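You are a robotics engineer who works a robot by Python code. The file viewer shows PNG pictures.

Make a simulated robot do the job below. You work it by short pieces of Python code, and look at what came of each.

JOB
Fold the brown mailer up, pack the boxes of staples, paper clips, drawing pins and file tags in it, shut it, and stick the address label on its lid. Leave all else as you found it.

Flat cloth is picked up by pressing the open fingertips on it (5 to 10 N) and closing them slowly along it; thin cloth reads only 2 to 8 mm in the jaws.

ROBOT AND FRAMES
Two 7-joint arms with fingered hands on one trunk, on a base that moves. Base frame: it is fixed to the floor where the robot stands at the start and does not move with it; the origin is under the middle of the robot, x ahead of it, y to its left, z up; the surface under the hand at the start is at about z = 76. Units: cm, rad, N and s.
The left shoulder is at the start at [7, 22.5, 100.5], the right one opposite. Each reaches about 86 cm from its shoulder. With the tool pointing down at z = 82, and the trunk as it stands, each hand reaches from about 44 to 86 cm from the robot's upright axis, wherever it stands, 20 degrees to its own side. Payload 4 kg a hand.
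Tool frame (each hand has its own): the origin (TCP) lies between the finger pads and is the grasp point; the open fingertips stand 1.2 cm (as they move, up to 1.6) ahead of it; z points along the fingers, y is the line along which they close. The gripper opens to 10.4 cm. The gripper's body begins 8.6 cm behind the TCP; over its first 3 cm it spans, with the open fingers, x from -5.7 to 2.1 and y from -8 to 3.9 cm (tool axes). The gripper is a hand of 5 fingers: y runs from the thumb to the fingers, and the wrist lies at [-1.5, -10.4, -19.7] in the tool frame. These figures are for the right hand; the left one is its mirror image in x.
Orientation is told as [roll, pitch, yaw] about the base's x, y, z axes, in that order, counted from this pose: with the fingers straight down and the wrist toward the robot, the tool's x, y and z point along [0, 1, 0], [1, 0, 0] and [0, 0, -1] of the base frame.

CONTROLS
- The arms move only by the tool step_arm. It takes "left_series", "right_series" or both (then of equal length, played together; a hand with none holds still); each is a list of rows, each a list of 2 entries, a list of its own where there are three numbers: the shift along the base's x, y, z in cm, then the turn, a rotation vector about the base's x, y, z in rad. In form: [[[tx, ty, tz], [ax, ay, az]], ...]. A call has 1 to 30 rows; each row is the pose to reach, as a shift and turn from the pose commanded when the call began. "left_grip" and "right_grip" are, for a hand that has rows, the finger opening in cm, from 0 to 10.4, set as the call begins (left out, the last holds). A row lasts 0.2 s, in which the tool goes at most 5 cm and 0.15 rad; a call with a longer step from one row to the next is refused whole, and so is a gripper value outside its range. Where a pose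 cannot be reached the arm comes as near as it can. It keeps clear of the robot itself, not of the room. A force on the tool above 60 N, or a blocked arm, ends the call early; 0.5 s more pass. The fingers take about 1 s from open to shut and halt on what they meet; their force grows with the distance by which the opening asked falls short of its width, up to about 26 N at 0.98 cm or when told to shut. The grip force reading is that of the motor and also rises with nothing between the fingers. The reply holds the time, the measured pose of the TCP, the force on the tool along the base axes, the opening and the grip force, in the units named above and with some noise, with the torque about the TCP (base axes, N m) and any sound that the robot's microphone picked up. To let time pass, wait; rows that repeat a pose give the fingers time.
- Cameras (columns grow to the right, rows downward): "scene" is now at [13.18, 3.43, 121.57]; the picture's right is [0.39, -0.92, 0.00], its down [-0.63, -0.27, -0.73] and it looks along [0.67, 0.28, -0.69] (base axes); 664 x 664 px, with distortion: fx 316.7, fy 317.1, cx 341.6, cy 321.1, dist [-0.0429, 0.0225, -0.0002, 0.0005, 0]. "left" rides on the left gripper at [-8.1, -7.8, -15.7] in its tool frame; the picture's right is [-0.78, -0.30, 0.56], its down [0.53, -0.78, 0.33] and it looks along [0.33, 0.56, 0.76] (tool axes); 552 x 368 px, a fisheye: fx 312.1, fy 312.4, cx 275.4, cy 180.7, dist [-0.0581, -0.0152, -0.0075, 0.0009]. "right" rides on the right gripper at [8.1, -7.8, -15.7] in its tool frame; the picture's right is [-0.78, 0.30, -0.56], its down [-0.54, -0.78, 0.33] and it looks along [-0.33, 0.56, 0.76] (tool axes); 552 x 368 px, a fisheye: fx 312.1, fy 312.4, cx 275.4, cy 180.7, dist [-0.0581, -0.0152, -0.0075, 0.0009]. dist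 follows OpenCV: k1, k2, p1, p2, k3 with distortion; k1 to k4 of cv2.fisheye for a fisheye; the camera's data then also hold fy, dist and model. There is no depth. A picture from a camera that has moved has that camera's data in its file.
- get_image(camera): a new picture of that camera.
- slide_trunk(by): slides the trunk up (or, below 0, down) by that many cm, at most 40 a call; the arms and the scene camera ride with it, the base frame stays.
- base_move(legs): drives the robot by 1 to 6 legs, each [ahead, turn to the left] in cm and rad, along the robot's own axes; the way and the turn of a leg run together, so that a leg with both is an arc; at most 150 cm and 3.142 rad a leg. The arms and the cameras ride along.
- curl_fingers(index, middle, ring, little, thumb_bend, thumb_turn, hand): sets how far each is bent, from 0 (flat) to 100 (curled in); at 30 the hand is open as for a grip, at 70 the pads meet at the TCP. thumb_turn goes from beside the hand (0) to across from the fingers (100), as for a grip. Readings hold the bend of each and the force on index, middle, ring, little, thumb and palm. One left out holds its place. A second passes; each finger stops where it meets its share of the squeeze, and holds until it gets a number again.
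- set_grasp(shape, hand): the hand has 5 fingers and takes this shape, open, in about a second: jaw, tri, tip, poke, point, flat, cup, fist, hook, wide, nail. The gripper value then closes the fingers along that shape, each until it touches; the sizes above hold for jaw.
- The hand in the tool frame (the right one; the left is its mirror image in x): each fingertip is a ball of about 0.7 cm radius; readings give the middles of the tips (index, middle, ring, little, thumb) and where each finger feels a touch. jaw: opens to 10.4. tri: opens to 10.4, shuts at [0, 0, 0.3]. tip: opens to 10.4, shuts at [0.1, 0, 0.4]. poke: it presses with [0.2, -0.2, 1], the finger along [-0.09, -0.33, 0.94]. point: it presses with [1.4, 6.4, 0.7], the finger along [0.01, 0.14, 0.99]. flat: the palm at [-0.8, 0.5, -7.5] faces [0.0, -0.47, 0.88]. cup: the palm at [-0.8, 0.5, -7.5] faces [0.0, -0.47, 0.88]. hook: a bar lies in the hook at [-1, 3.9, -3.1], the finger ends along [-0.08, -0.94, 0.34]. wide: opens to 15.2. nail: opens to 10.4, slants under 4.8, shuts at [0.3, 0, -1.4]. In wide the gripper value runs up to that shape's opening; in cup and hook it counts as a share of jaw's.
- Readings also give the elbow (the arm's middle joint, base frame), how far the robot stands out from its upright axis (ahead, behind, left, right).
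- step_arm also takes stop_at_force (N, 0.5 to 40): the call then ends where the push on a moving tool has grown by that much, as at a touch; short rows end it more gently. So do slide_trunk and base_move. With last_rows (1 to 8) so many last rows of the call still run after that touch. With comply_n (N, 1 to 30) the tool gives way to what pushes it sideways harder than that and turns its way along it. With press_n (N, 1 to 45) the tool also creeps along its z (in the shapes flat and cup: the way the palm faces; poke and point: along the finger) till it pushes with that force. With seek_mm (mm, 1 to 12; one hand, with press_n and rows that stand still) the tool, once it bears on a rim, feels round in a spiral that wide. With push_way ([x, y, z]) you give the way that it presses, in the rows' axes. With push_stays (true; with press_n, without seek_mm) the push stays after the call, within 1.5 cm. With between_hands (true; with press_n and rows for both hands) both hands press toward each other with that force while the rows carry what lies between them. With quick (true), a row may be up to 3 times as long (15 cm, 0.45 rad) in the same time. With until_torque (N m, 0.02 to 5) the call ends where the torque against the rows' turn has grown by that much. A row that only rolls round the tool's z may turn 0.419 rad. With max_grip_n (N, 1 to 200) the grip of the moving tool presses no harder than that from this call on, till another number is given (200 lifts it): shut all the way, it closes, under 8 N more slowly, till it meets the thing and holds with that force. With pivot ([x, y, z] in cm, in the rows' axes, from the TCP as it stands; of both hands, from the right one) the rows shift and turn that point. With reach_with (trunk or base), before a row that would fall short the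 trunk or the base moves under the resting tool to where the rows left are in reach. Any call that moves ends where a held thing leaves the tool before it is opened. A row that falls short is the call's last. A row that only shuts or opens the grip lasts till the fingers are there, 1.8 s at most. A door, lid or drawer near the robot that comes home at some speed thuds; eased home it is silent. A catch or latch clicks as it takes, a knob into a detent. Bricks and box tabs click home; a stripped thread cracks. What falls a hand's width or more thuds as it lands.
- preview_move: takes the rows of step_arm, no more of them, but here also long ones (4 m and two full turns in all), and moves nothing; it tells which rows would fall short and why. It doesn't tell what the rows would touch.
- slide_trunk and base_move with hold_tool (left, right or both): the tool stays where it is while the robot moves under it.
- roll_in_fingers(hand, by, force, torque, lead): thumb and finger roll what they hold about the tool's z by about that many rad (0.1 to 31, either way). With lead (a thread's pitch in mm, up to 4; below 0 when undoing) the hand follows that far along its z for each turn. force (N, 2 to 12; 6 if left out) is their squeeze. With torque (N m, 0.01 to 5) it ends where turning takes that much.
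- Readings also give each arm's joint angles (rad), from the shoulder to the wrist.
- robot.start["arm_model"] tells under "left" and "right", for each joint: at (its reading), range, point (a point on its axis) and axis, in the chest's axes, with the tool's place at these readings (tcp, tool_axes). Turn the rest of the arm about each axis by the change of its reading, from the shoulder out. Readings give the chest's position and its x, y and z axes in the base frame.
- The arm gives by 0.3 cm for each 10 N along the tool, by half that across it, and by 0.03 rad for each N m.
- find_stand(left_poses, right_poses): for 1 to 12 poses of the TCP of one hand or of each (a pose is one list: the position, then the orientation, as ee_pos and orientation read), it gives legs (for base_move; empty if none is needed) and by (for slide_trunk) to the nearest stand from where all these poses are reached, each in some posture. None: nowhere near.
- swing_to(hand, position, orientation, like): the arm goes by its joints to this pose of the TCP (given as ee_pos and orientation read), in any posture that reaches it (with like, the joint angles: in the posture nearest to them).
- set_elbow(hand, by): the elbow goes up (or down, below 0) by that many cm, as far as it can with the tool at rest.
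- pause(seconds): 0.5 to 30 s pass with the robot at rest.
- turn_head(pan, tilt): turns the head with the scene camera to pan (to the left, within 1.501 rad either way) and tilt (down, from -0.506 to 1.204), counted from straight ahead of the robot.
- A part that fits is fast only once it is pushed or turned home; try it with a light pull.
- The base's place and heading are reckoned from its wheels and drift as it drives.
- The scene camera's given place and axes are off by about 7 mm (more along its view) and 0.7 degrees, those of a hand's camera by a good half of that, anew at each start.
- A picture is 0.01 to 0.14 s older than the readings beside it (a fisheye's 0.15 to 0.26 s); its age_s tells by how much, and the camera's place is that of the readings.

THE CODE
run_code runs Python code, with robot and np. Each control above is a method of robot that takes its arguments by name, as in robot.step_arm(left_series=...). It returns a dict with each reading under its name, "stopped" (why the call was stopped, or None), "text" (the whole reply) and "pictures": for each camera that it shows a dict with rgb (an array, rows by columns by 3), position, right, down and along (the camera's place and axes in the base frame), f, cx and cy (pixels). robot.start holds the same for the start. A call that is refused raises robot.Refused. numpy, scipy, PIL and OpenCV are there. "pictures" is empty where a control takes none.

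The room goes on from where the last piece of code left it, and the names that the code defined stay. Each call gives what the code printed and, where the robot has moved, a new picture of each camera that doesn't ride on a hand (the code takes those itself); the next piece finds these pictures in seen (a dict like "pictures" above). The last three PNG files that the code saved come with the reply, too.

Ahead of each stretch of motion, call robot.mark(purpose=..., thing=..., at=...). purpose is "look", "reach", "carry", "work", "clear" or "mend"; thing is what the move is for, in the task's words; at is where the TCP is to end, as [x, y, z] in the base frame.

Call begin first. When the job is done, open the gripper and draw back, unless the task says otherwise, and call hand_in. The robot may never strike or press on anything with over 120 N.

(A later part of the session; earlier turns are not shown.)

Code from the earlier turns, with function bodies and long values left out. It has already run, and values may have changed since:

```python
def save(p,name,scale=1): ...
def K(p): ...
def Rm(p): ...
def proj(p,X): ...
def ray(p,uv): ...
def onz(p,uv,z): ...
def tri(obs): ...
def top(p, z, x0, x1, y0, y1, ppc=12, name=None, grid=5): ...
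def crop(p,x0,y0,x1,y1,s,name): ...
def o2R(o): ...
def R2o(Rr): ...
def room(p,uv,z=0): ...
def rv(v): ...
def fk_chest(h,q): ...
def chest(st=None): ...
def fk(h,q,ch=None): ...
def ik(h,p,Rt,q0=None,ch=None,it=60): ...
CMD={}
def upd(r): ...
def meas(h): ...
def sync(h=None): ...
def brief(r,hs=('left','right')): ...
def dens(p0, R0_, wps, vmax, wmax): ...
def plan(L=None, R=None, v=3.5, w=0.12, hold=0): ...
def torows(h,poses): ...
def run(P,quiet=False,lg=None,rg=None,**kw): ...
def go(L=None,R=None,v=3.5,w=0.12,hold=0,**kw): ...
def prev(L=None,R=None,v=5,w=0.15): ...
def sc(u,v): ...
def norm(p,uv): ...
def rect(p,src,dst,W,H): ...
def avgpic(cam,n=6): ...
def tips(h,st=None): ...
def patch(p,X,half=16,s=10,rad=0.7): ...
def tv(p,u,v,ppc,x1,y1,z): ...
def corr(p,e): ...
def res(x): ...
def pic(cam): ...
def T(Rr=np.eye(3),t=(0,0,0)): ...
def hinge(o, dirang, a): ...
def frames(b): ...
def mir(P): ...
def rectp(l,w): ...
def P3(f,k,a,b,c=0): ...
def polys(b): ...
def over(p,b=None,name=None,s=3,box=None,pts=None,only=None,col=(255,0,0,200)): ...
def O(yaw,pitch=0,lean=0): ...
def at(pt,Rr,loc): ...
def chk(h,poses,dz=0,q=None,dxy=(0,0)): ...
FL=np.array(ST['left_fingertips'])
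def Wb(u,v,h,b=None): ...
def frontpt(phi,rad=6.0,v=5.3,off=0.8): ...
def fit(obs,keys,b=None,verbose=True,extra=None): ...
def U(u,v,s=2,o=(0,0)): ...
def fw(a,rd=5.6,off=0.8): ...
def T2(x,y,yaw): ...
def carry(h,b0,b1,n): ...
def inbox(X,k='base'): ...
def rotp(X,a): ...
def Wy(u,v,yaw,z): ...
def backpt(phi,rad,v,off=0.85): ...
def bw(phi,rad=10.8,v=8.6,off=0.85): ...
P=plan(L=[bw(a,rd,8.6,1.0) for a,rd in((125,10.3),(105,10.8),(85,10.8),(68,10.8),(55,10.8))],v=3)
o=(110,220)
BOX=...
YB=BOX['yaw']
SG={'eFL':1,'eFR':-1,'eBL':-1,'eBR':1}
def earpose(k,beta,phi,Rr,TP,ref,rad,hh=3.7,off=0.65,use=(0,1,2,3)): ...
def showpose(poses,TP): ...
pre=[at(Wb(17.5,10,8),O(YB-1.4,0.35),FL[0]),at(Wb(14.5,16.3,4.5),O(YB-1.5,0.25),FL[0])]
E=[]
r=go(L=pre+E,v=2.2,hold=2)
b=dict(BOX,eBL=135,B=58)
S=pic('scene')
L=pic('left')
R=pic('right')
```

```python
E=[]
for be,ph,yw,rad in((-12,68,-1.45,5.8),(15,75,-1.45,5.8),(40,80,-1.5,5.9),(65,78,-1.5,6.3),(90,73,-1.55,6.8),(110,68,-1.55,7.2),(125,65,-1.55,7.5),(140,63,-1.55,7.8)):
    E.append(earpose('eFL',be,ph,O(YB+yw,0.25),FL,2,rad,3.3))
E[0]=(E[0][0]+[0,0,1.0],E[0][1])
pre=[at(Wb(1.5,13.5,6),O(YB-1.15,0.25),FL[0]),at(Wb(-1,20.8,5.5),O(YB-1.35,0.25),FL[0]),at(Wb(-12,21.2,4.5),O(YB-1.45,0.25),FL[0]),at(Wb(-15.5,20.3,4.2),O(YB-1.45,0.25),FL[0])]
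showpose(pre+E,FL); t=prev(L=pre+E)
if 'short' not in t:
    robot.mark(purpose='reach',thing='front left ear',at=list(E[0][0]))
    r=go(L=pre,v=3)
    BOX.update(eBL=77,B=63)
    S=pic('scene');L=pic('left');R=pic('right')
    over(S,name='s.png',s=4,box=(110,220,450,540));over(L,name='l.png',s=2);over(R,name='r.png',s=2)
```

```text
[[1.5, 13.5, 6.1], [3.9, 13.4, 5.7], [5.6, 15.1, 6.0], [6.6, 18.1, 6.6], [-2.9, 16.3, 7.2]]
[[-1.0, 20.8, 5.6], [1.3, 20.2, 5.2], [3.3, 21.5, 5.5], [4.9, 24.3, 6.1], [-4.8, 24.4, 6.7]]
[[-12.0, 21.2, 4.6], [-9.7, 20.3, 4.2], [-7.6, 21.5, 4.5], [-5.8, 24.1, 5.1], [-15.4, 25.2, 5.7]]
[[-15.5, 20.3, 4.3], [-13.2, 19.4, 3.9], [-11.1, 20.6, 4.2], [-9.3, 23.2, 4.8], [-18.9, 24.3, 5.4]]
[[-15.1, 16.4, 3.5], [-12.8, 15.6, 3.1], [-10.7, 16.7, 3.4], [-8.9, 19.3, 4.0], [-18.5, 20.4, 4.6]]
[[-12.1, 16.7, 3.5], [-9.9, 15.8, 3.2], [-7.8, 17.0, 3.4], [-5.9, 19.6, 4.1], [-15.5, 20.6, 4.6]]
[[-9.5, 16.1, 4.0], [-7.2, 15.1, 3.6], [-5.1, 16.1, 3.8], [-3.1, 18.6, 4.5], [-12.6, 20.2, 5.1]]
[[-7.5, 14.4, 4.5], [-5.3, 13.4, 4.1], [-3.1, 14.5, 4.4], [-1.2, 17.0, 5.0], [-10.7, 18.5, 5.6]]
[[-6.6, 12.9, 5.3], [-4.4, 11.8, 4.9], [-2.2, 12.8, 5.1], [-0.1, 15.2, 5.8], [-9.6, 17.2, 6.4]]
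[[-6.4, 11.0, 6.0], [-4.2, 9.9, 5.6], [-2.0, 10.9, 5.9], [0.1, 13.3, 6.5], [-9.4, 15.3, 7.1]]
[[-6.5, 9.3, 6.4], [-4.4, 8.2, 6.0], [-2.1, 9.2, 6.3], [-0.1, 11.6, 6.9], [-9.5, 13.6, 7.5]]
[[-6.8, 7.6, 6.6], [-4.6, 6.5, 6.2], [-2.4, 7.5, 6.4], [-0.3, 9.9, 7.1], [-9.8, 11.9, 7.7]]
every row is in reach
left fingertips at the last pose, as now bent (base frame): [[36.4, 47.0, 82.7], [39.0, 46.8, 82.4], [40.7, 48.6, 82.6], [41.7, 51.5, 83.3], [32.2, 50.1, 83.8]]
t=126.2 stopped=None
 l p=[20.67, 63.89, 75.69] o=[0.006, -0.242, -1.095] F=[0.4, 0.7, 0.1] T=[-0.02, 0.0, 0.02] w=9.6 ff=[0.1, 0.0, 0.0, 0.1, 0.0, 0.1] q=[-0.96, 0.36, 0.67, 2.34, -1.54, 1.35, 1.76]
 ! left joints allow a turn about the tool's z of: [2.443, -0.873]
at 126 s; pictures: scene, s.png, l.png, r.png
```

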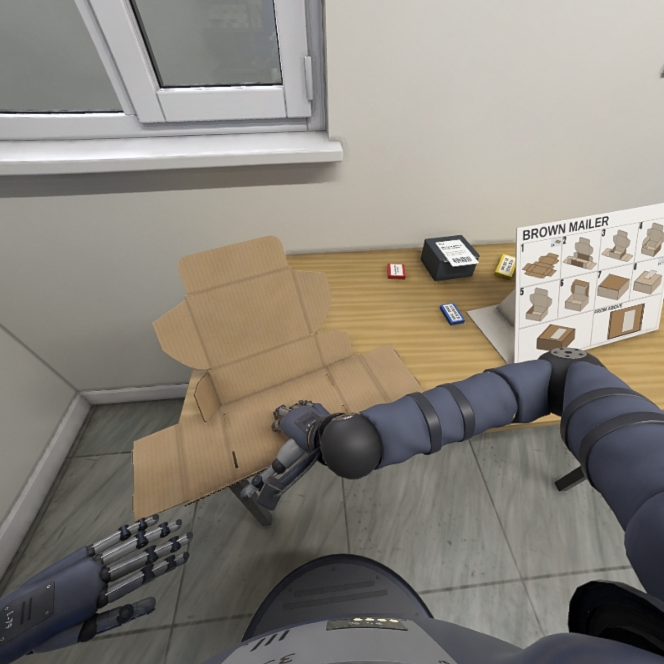

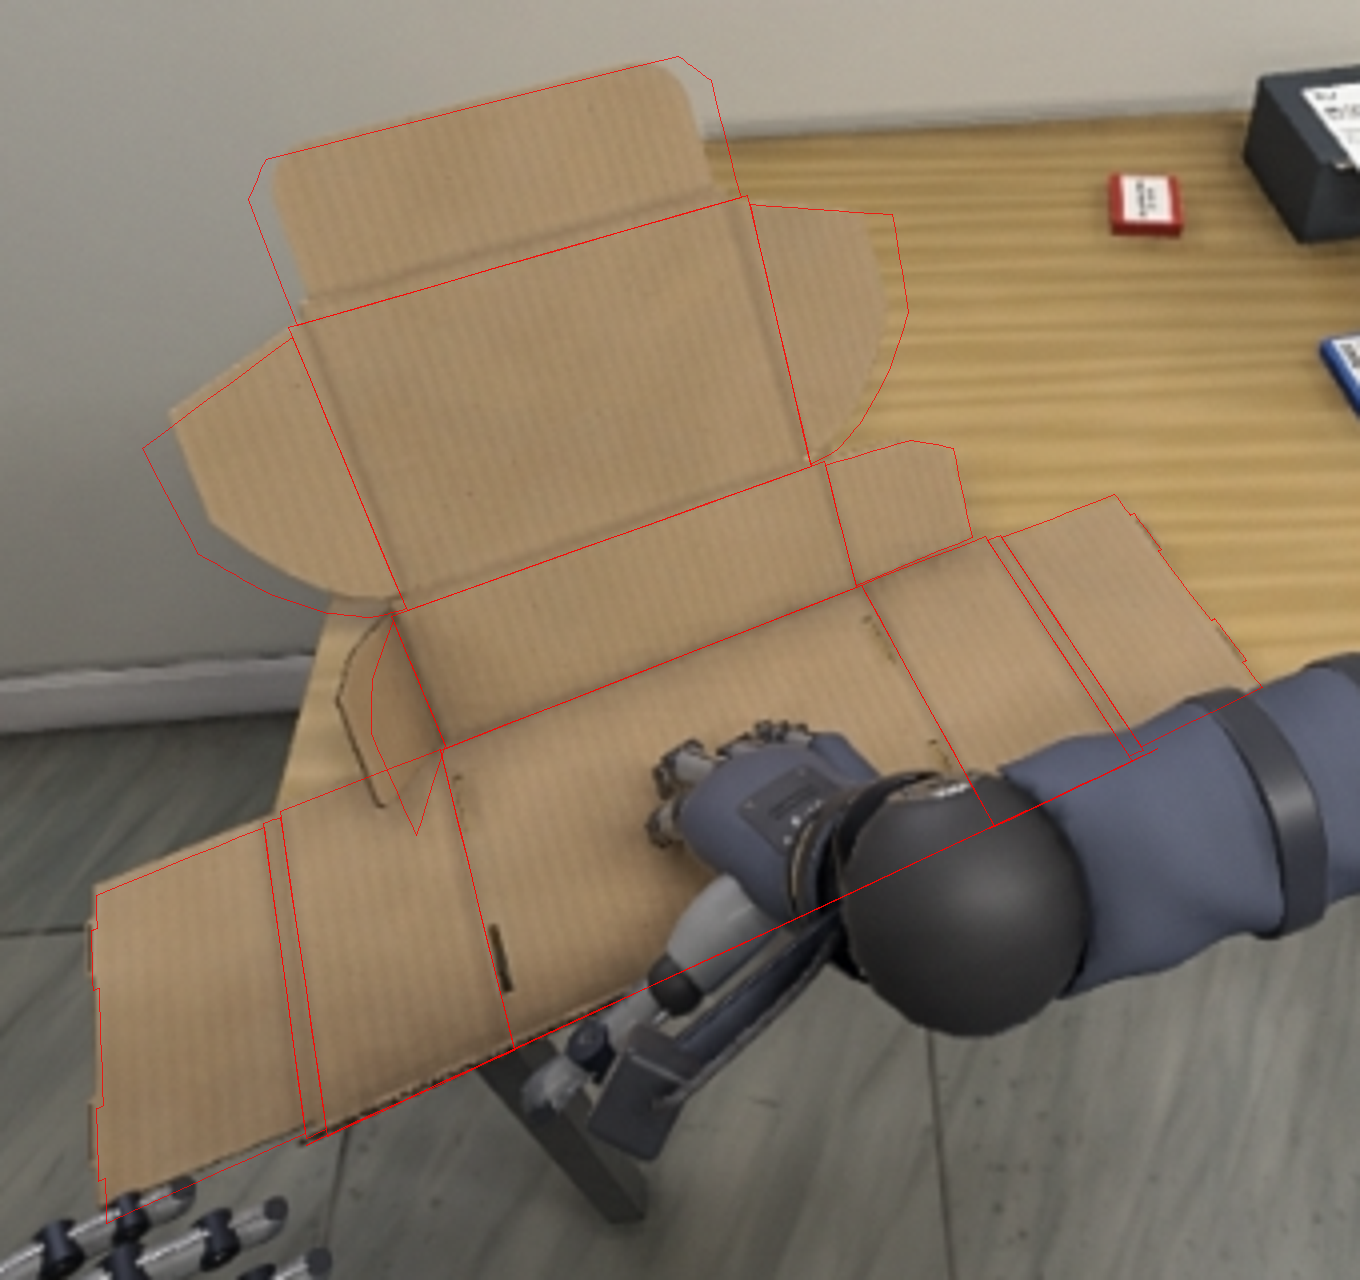

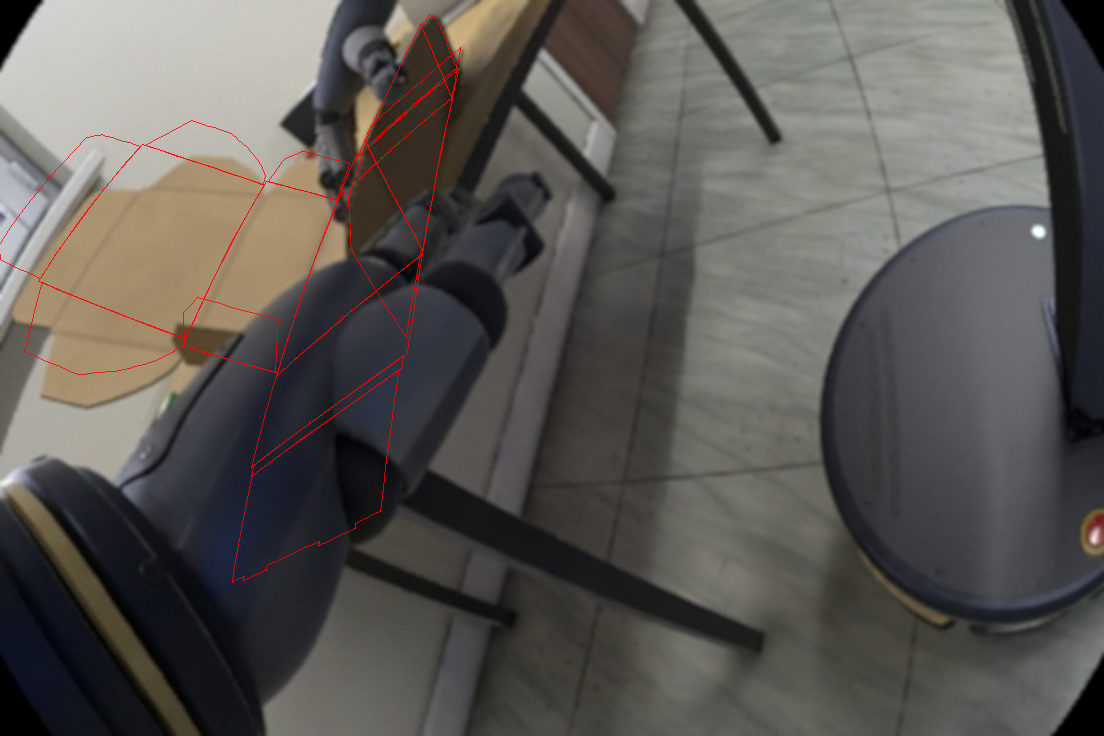

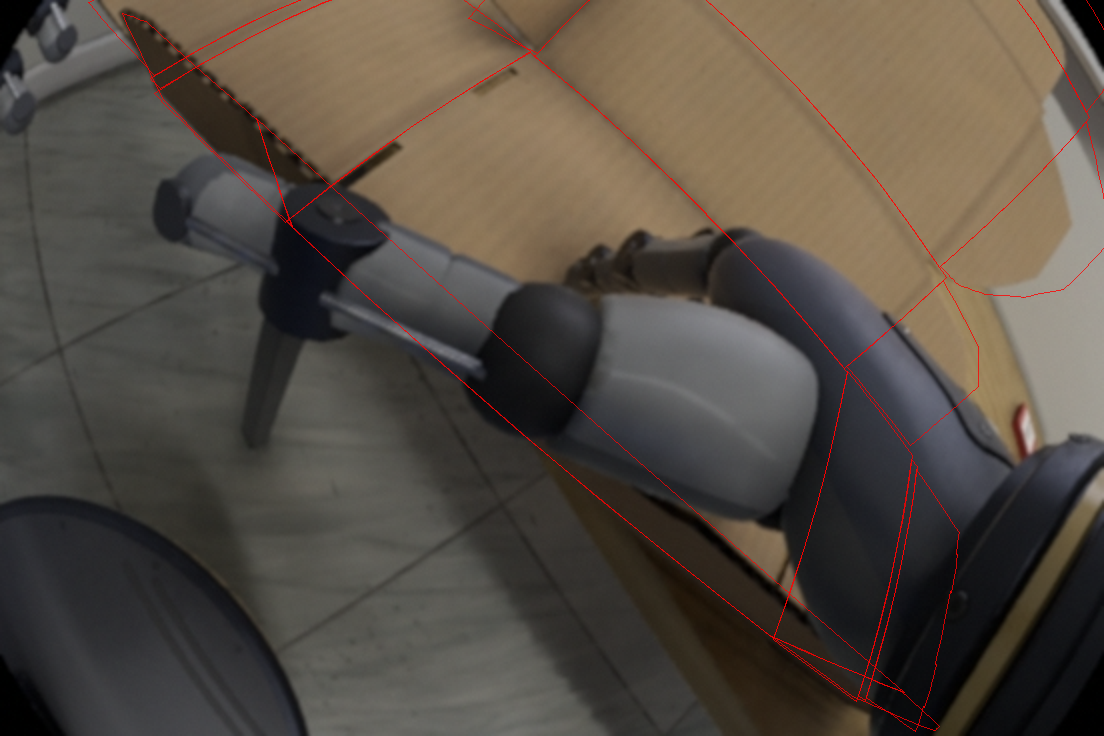

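```python
BOX=fit([(S,('eBL',7.2,-5.9),U(338,702,4,o)),(S,('eBL',7.2,-0.3),U(381,805,4,o)),(L,('dL',6.9,-6.6),U(88,407)),(L,('dL',7,-11.9),U(41,397)),(S,('dL',7,-11.9),U(171,411,4,o)),(S,'ll',U(305,302,4,o)),(S,'lr',U(712,186,4,o)),(S,'hl',U(403,597,4,o)),(S,'hr',U(808,458,4,o)),(L,'ll',U(51,327)),(L,'hl',U(178,340))],['B','lid','dL','eBL'])
E=[]
for be,ph,yw,rad in((-12,68,-1.45,5.8),(15,73,-1.45,5.8),(40,77,-1.5,5.9),(65,76,-1.55,6.3),(90,72,-1.65,6.8),(110,68,-1.75,7.1),(128,66,-1.85,7.2),(146,64,-1.95,7.0),(163,63,-2.02,6.4)):
    E.append(earpose('eFL',be,ph,O(YB+yw,0.25),FL,2,rad,3.3,use=(0,1,2,3,4)))
E[0]=(E[0][0]+[0,0,1.0],E[0][1])
showpose(E,FL); t=prev(L=E)
```

```text
{'B': 52.132, 'lid': 0.903, 'dL': 2.541, 'eBL': 68.472} res [0.2 2.9 0.6 0.9 2.5 1.8 2.2 1.2 1.1 1.  6.1]
[[-15.1, 16.4, 3.5], [-12.8, 15.6, 3.1], [-10.7, 16.7, 3.4], [-8.9, 19.3, 4.0], [-18.5, 20.4, 4.6]]
[[-12.3, 16.7, 3.5], [-10.0, 15.8, 3.1], [-7.9, 17.0, 3.4], [-6.1, 19.6, 4.1], [-15.6, 20.6, 4.6]]
[[-9.7, 16.1, 4.1], [-7.4, 15.1, 3.7], [-5.3, 16.1, 4.0], [-3.3, 18.6, 4.6], [-12.9, 20.2, 5.2]]
[[-7.7, 14.6, 4.6], [-5.5, 13.5, 4.2], [-3.3, 14.4, 4.5], [-1.2, 16.8, 5.2], [-10.6, 18.9, 5.8]]
[[-6.6, 13.1, 5.4], [-4.6, 11.8, 5.0], [-2.3, 12.6, 5.2], [-0.0, 14.7, 5.9], [-9.2, 17.7, 6.5]]
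[[-6.5, 11.6, 5.9], [-4.6, 10.1, 5.5], [-2.2, 10.5, 5.8], [0.3, 12.5, 6.5], [-8.5, 16.3, 7.0]]
[[-6.8, 10.0, 6.0], [-5.0, 8.3, 5.6], [-2.6, 8.6, 5.9], [0.0, 10.2, 6.6], [-8.4, 14.9, 7.1]]
[[-7.8, 8.6, 5.7], [-6.2, 6.8, 5.3], [-3.8, 6.8, 5.6], [-0.9, 8.2, 6.3], [-8.8, 13.8, 6.8]]
[[-8.6, 8.1, 5.3], [-7.2, 6.2, 4.9], [-4.8, 6.0, 5.2], [-1.9, 7.2, 5.9], [-9.4, 13.3, 6.4]]
every row is in reach
left fingertips at the last pose, as now bent (base frame): [[34.5, 46.9, 81.4], [36.7, 45.7, 80.8], [38.9, 46.4, 81.4], [41.2, 48.5, 82.0], [32.1, 51.6, 82.6]]
at 126 s; pictures: scene
```

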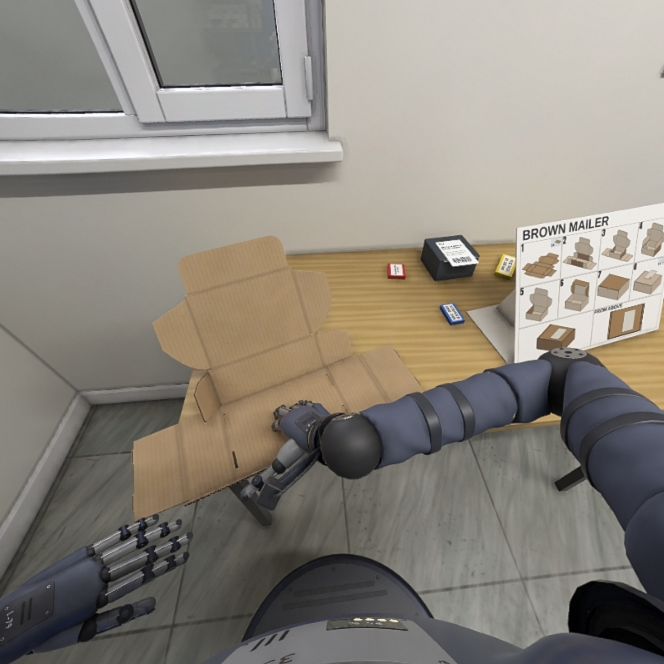

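```python
robot.mark(purpose='work',thing='fold the front left ear in',at=list(E[-1][0]))
r=go(L=E,v=2.0,hold=4); brief(r,['right'])
b=dict(BOX,eFL=160,F=63)
S=pic('scene');L=pic('left');R=pic('right')
over(S,b,name='s.png',s=4,box=(110,220,450,540));over(L,b,name='l.png',s=2);over(R,b,name='r.png',s=2)
```

```text
t=130.4 stopped=None
 l p=[36.37, 55.56, 76.69] o=[0.004, -0.25, -1.663] F=[-0.1, 0.7, 0.5] T=[-0.11, 0.04, 0.05] w=0.0 ff=[1.0, 0.0, 0.0, 0.1, 0.1, 0.1] q=[-0.03, 0.67, -0.07, 2.0, -1.58, 1.57, 1.92]
 ! left joints allow a turn about the tool's z of: [4.189, -1.571]
t=130.4 stopped=None
 r p=[37.81, 39.96, 76.54] o=[0.062, 0.012, 0.576] F=[-0.8, -1.0, 14.8] T=[0.28, -1.28, -0.1] w=14.67 ff=[0.1, 4.2, 11.3, 0.2, 0.1, 0.0] q=[1.03, 0.43, -1.68, 2.2, 0.39, -1.35, 1.31]
 ! left joints allow a turn about the tool's z of: [4.189, -1.571]
at 130 s; pictures: scene, s.png, l.png, r.png
```

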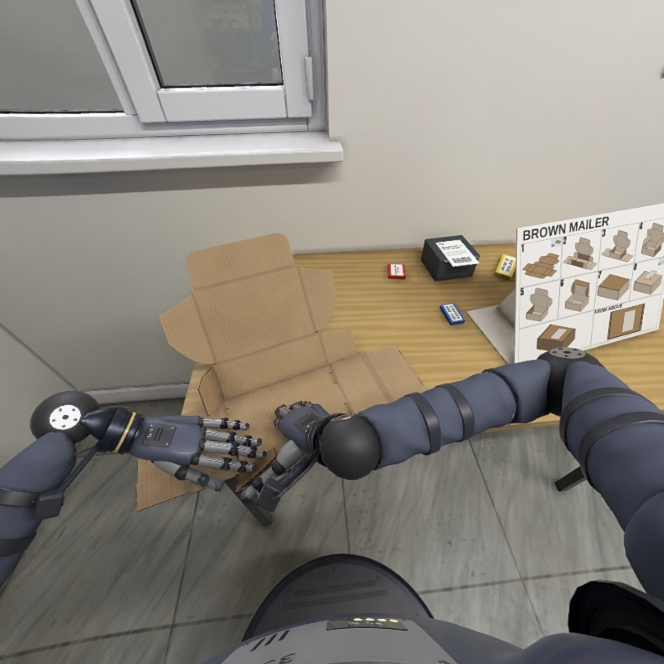

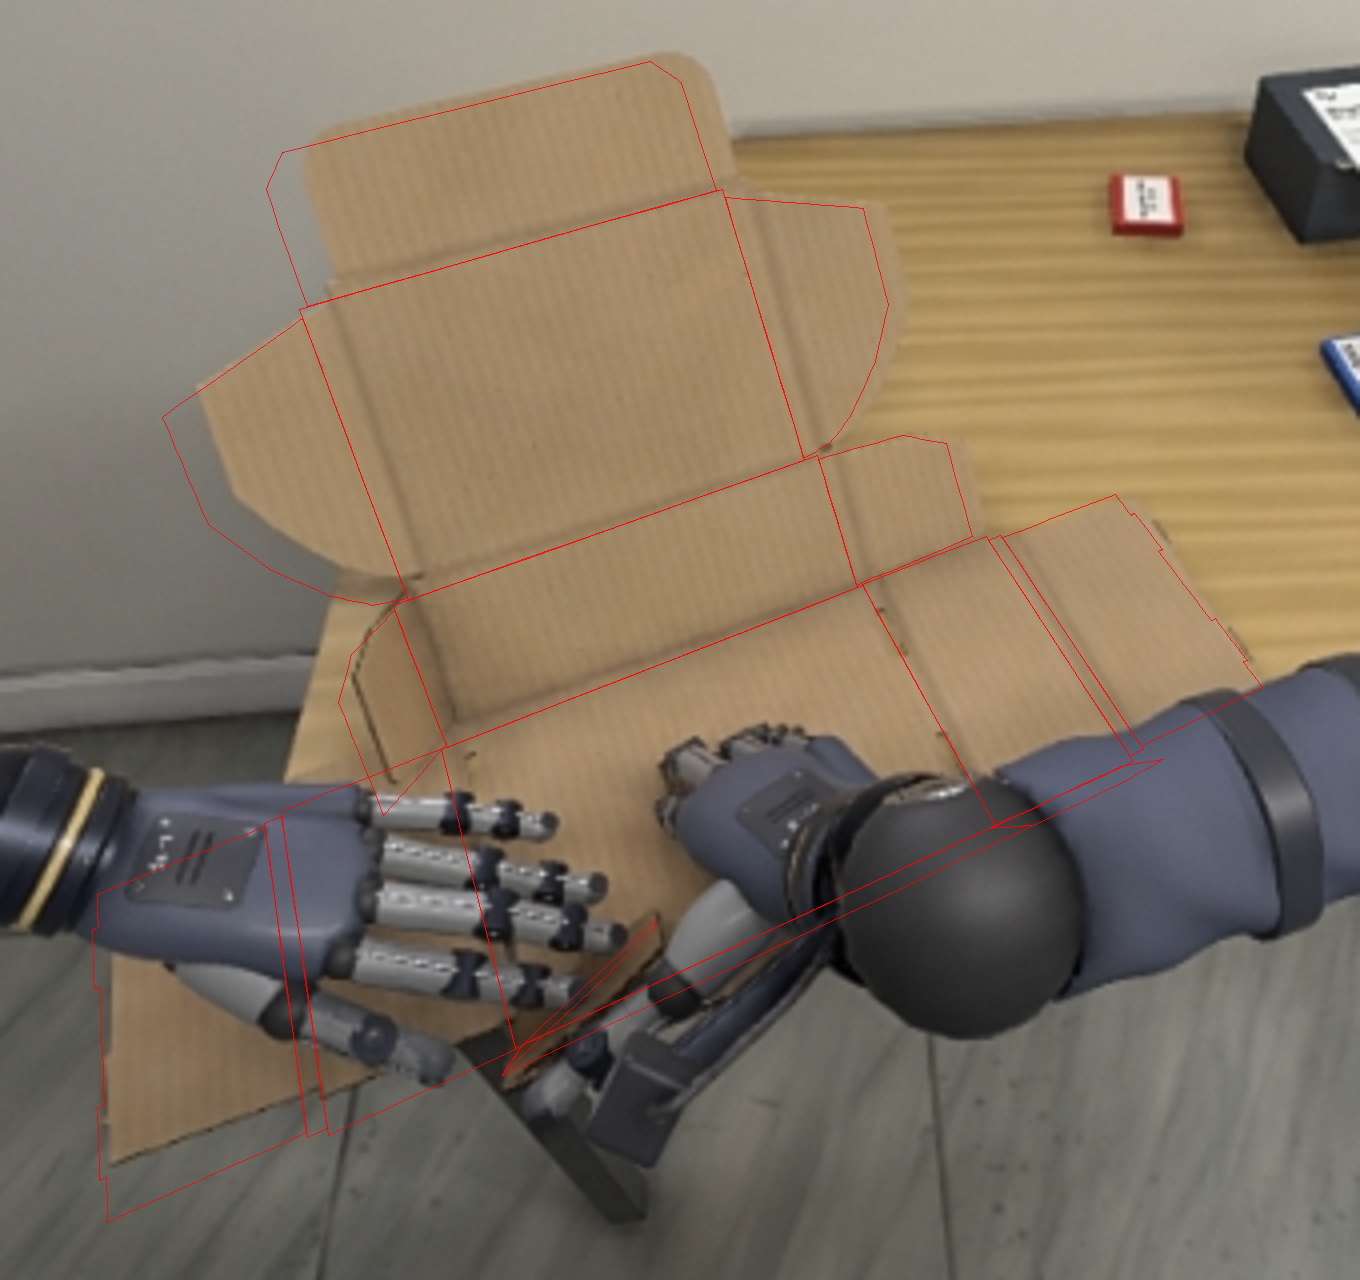

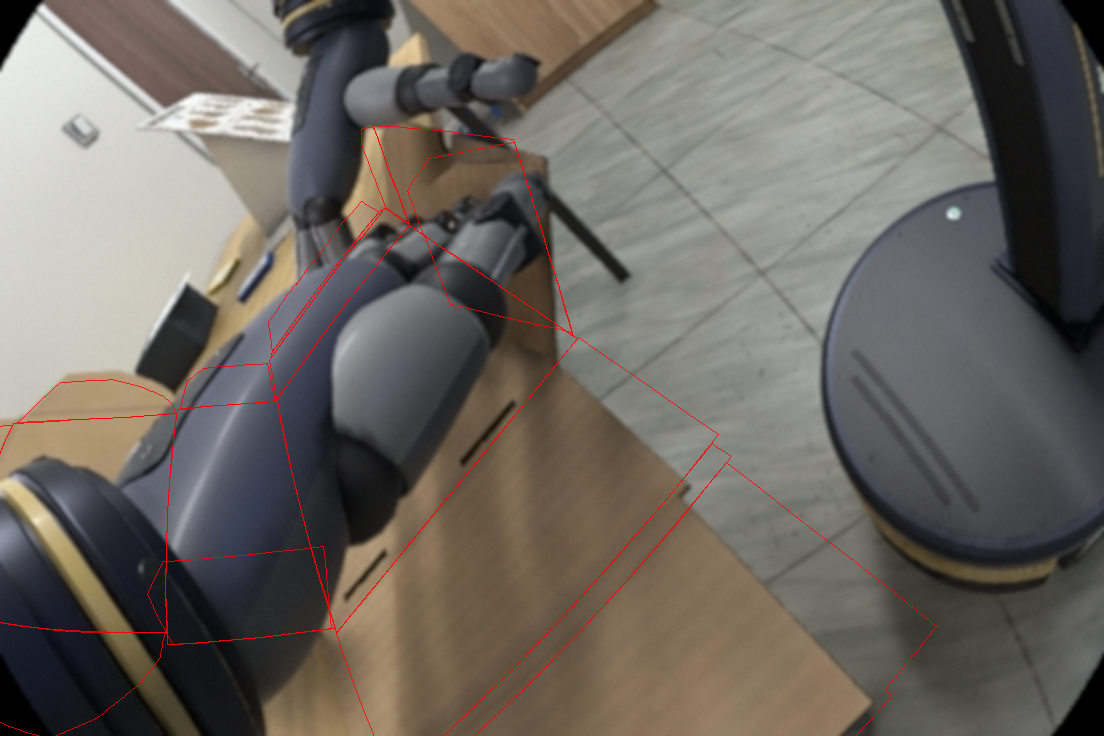

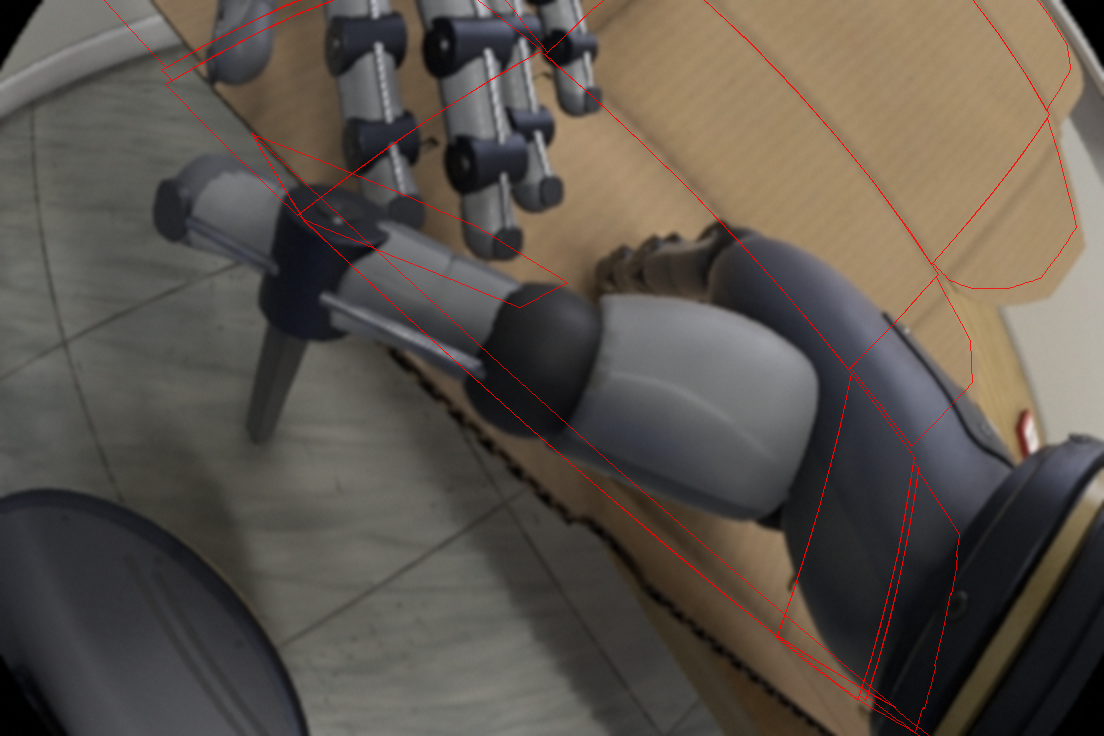

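```python
BOX.update(F=52,eFL=145)
BOX=fit([(S,'ll',U(331,283,4,o)),(S,'lr',U(742,178,4,o)),(S,'hl',U(423,577,4,o)),(S,'hr',U(826,447,4,o)),(S,'ilf',U(108,1166,4,o)),(L,'sLF',U(488,433)),(L,'sLB',U(365,576)),(L,'fl',U(557,366)),(L,'Ftl',U(547,160)),(S,'Ftl',U(508,1087,4,o)),(S,('eFL',7.2,5.9),U(658,914,4,o)),(S,('eBL',7.2,-5.9),U(353,678,4,o)),(S,('eBL',7.2,-0.3),U(392,781,4,o)),(R,'nl',U(520,500)),(S,('R2',7.6,4.05),U(1162,532,4,o))],['x','y','yaw','B','F','eFL','eBL'])
over(S,name='s.png',s=4,box=(110,220,450,540));over(L,name='l.png',s=2)
def Rzy(z,y):
    z=np.array(z,float); z/=np.linalg.norm(z); y=np.array(y,float); y=y-z*(y@z); y/=np.linalg.norm(y); return np.array([np.cross(y,z),y,z]).T
def HS(yaw,tilt,side=1): # handshake pose: fingers at the back, thumb toward the robot
    Z=rv([0,0,yaw]); return Rzy(Z@[0,-side*np.cos(tilt),-np.sin(tilt)],Z@[1,0,0.])
YB=BOX['yaw']; sync('left')
bF=dict(BOX,x=49.5,y=39,yaw=-0.25)
seq=[(CMD['left'][0]+rv([0,0,YB])@[5,12,3],CMD['left'][1]),(Wb(7,24,8),HS(YB,.26)),(Wb(9.3,8.5,5.3),HS(YB,.26)),(Wb(7.3,8.5,5.3,bF),HS(-.25,.26))]
q=chk('left',seq); prev(L=seq)
```

```text
{'x': 46.26, 'y': 42.443, 'yaw': 0.304, 'B': 52.017, 'F': 49.403, 'eFL': 153.904, 'eBL': 70.527} res [ 0.6  1.5  0.2  2.1  1.6  1.8  1.9  0.4  2.1  2.9  5.3  1.7  1.  24.3
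  2.6]
l [37.6 68.5 79.7] err 0.0 0.00 q [ 0.01  1.27 -0.26  1.78 -1.01  1.33  1.54] margin 0.68 elb [ 10.  90. 102.] wr [40. 83. 96.]
l [45.8 67.4 84.3] err 0.0 0.00 q [-0.68  1.36 -0.01  1.89  0.56  0.43  1.89] margin 0.47 elb [  6.  90. 106.] wr [30. 83. 88.]
l [52.6 53.3 81.6] err 0.0 0.00 q [ 0.05  0.97 -0.59  1.91  0.62 -0.    1.6 ] margin 0.61 elb [11. 85. 93.] wr [37. 69. 85.]
l [58.7 45.4 81.6] err 0.0 0.00 q [ 1.19  0.78 -1.85  1.33  0.37  0.62  2.23] margin 0.72 elb [ 31.  80. 103.] wr [53. 67. 85.]
every row is in reach
left fingertips at the last pose, as now bent (base frame): [[68.6, 44.9, 83.3], [69.6, 44.8, 81.0], [68.6, 45.6, 79.0], [67.3, 48.1, 77.3], [65.1, 47.3, 86.6]]
at 130 s; pictures: scene, s.png, l.png
```

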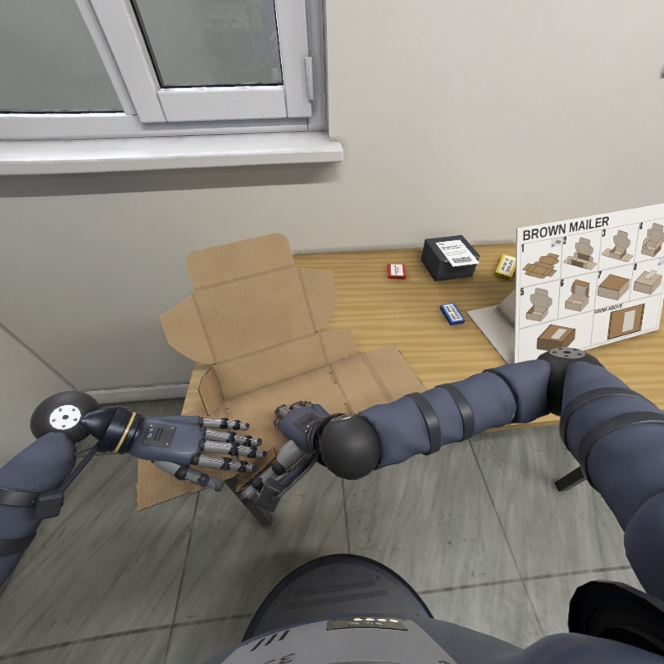

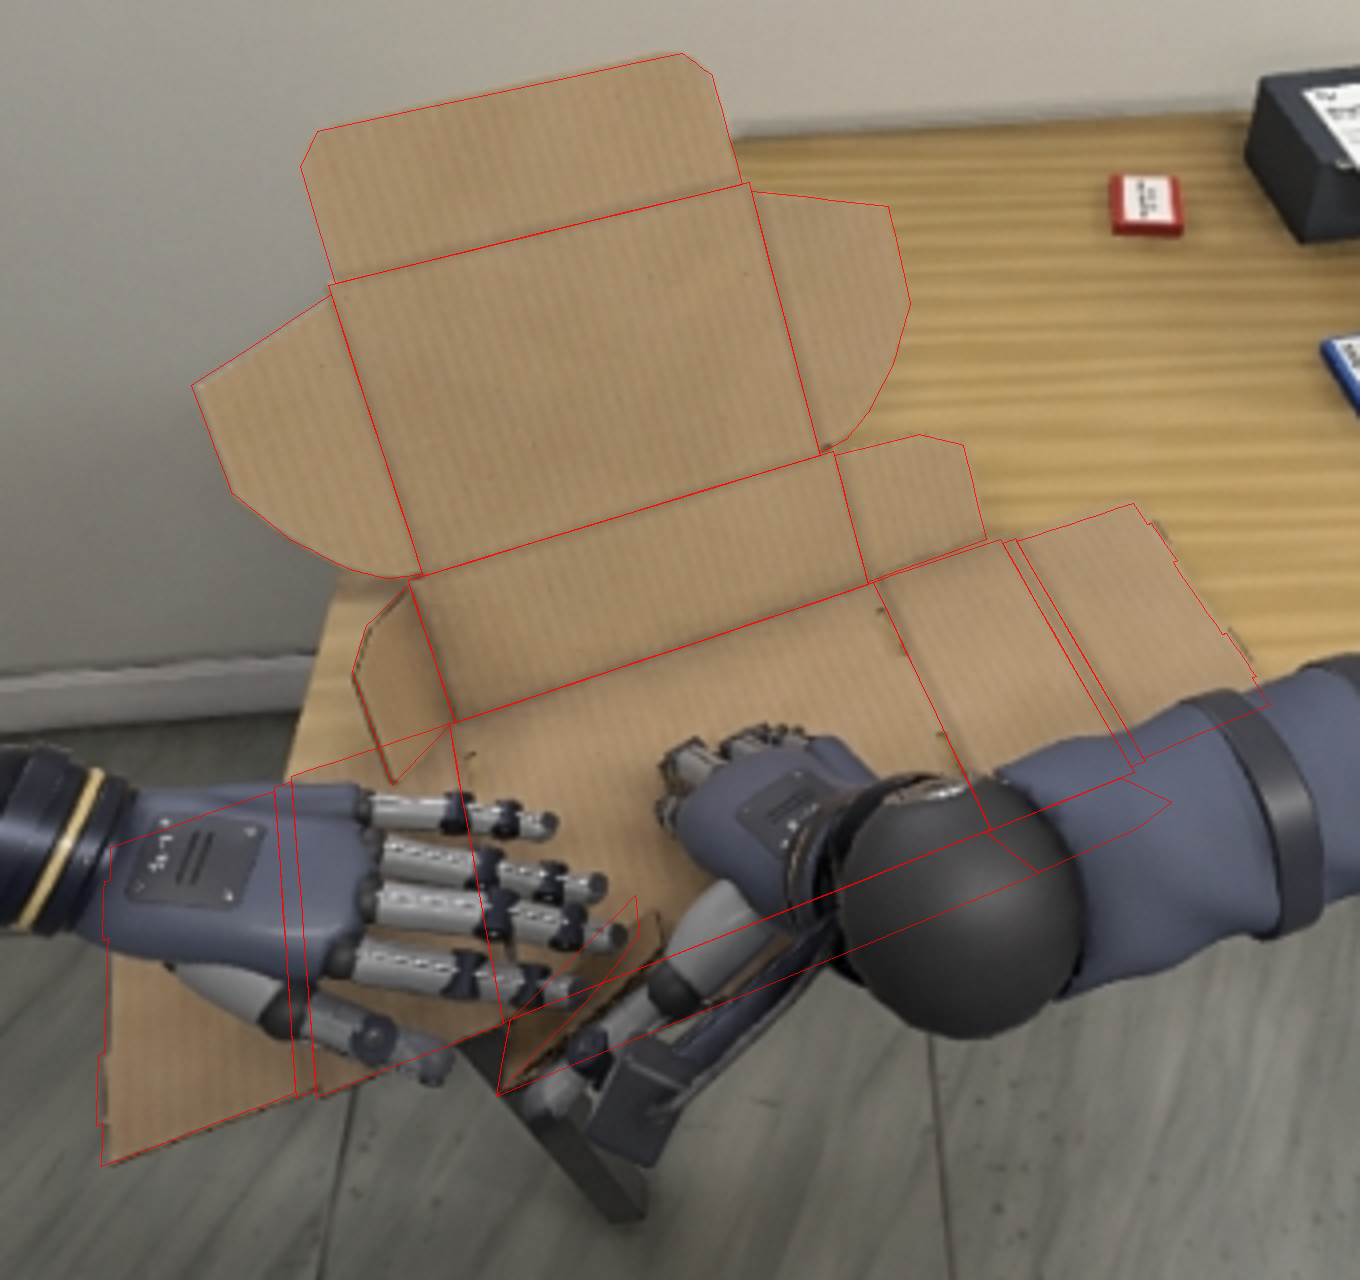

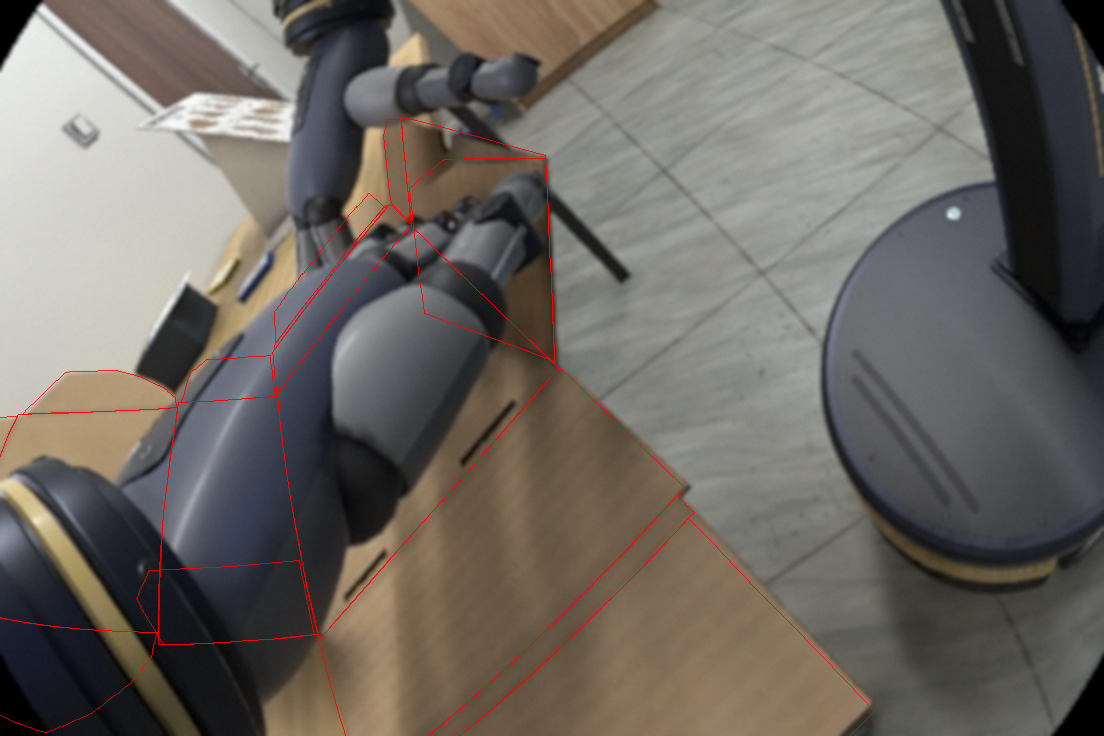

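```python
robot.mark(purpose='reach',thing='left end of the back wall, to hold it upright',at=list(Wb(9.3,8.6,5.4)))
p0,Rr=CMD['left']; Z=rv([0,0,YB])
go(L=[(p0+Z@[1,4,2],Rr),(p0+Z@[2.5,13,6],O(YB-1.85,0.3,-0.3)),(Wb(4,25,10),HS(YB,.26))],quiet=True)
r=upd(robot.set_grasp(shape='jaw',hand='left'))
r=go(L=[(Wb(9.3,18,6.0),HS(YB,.26))],lg=8.2)
print(r['left_fingertips'],inbox(tips('left')))
BOX.update(eFL=88)
S=pic('scene');L=pic('left');R=pic('right')
over(S,name='s.png',s=4,box=(110,220,450,540));over(L,name='l.png',s=2);over(R,name='r.png',s=2)
```

```text
t=137.2 stopped=None
 l p=[49.7, 62.31, 82.2] o=[-1.316, 0.002, 0.291] F=[-0.3, 0.1, 0.1] T=[-0.01, 0.0, 0.01] w=8.46 ff=[0.1, 0.0, 0.0, 0.0, 0.0, 0.0] q=[-0.26, 1.05, -0.22, 1.86, -0.35, 0.26, 2.62]
 ! left joints allow a turn about the tool's z of: [6.283, -0.349]
[[-0.59, 4.77, 0.47], [1.18, 4.79, 0.36], [2.65, 4.88, 0.1], [4.25, 4.97, -1.65], [0.03, -4.84, 0.43]] [[13.99 17.26  6.44]
 [14.01 17.82  4.76]
 [14.11 18.44  3.4 ]
 [14.22 20.53  2.29]
 [ 4.38 17.58  5.87]]
at 137 s; pictures: scene, s.png, l.png, r.png
```

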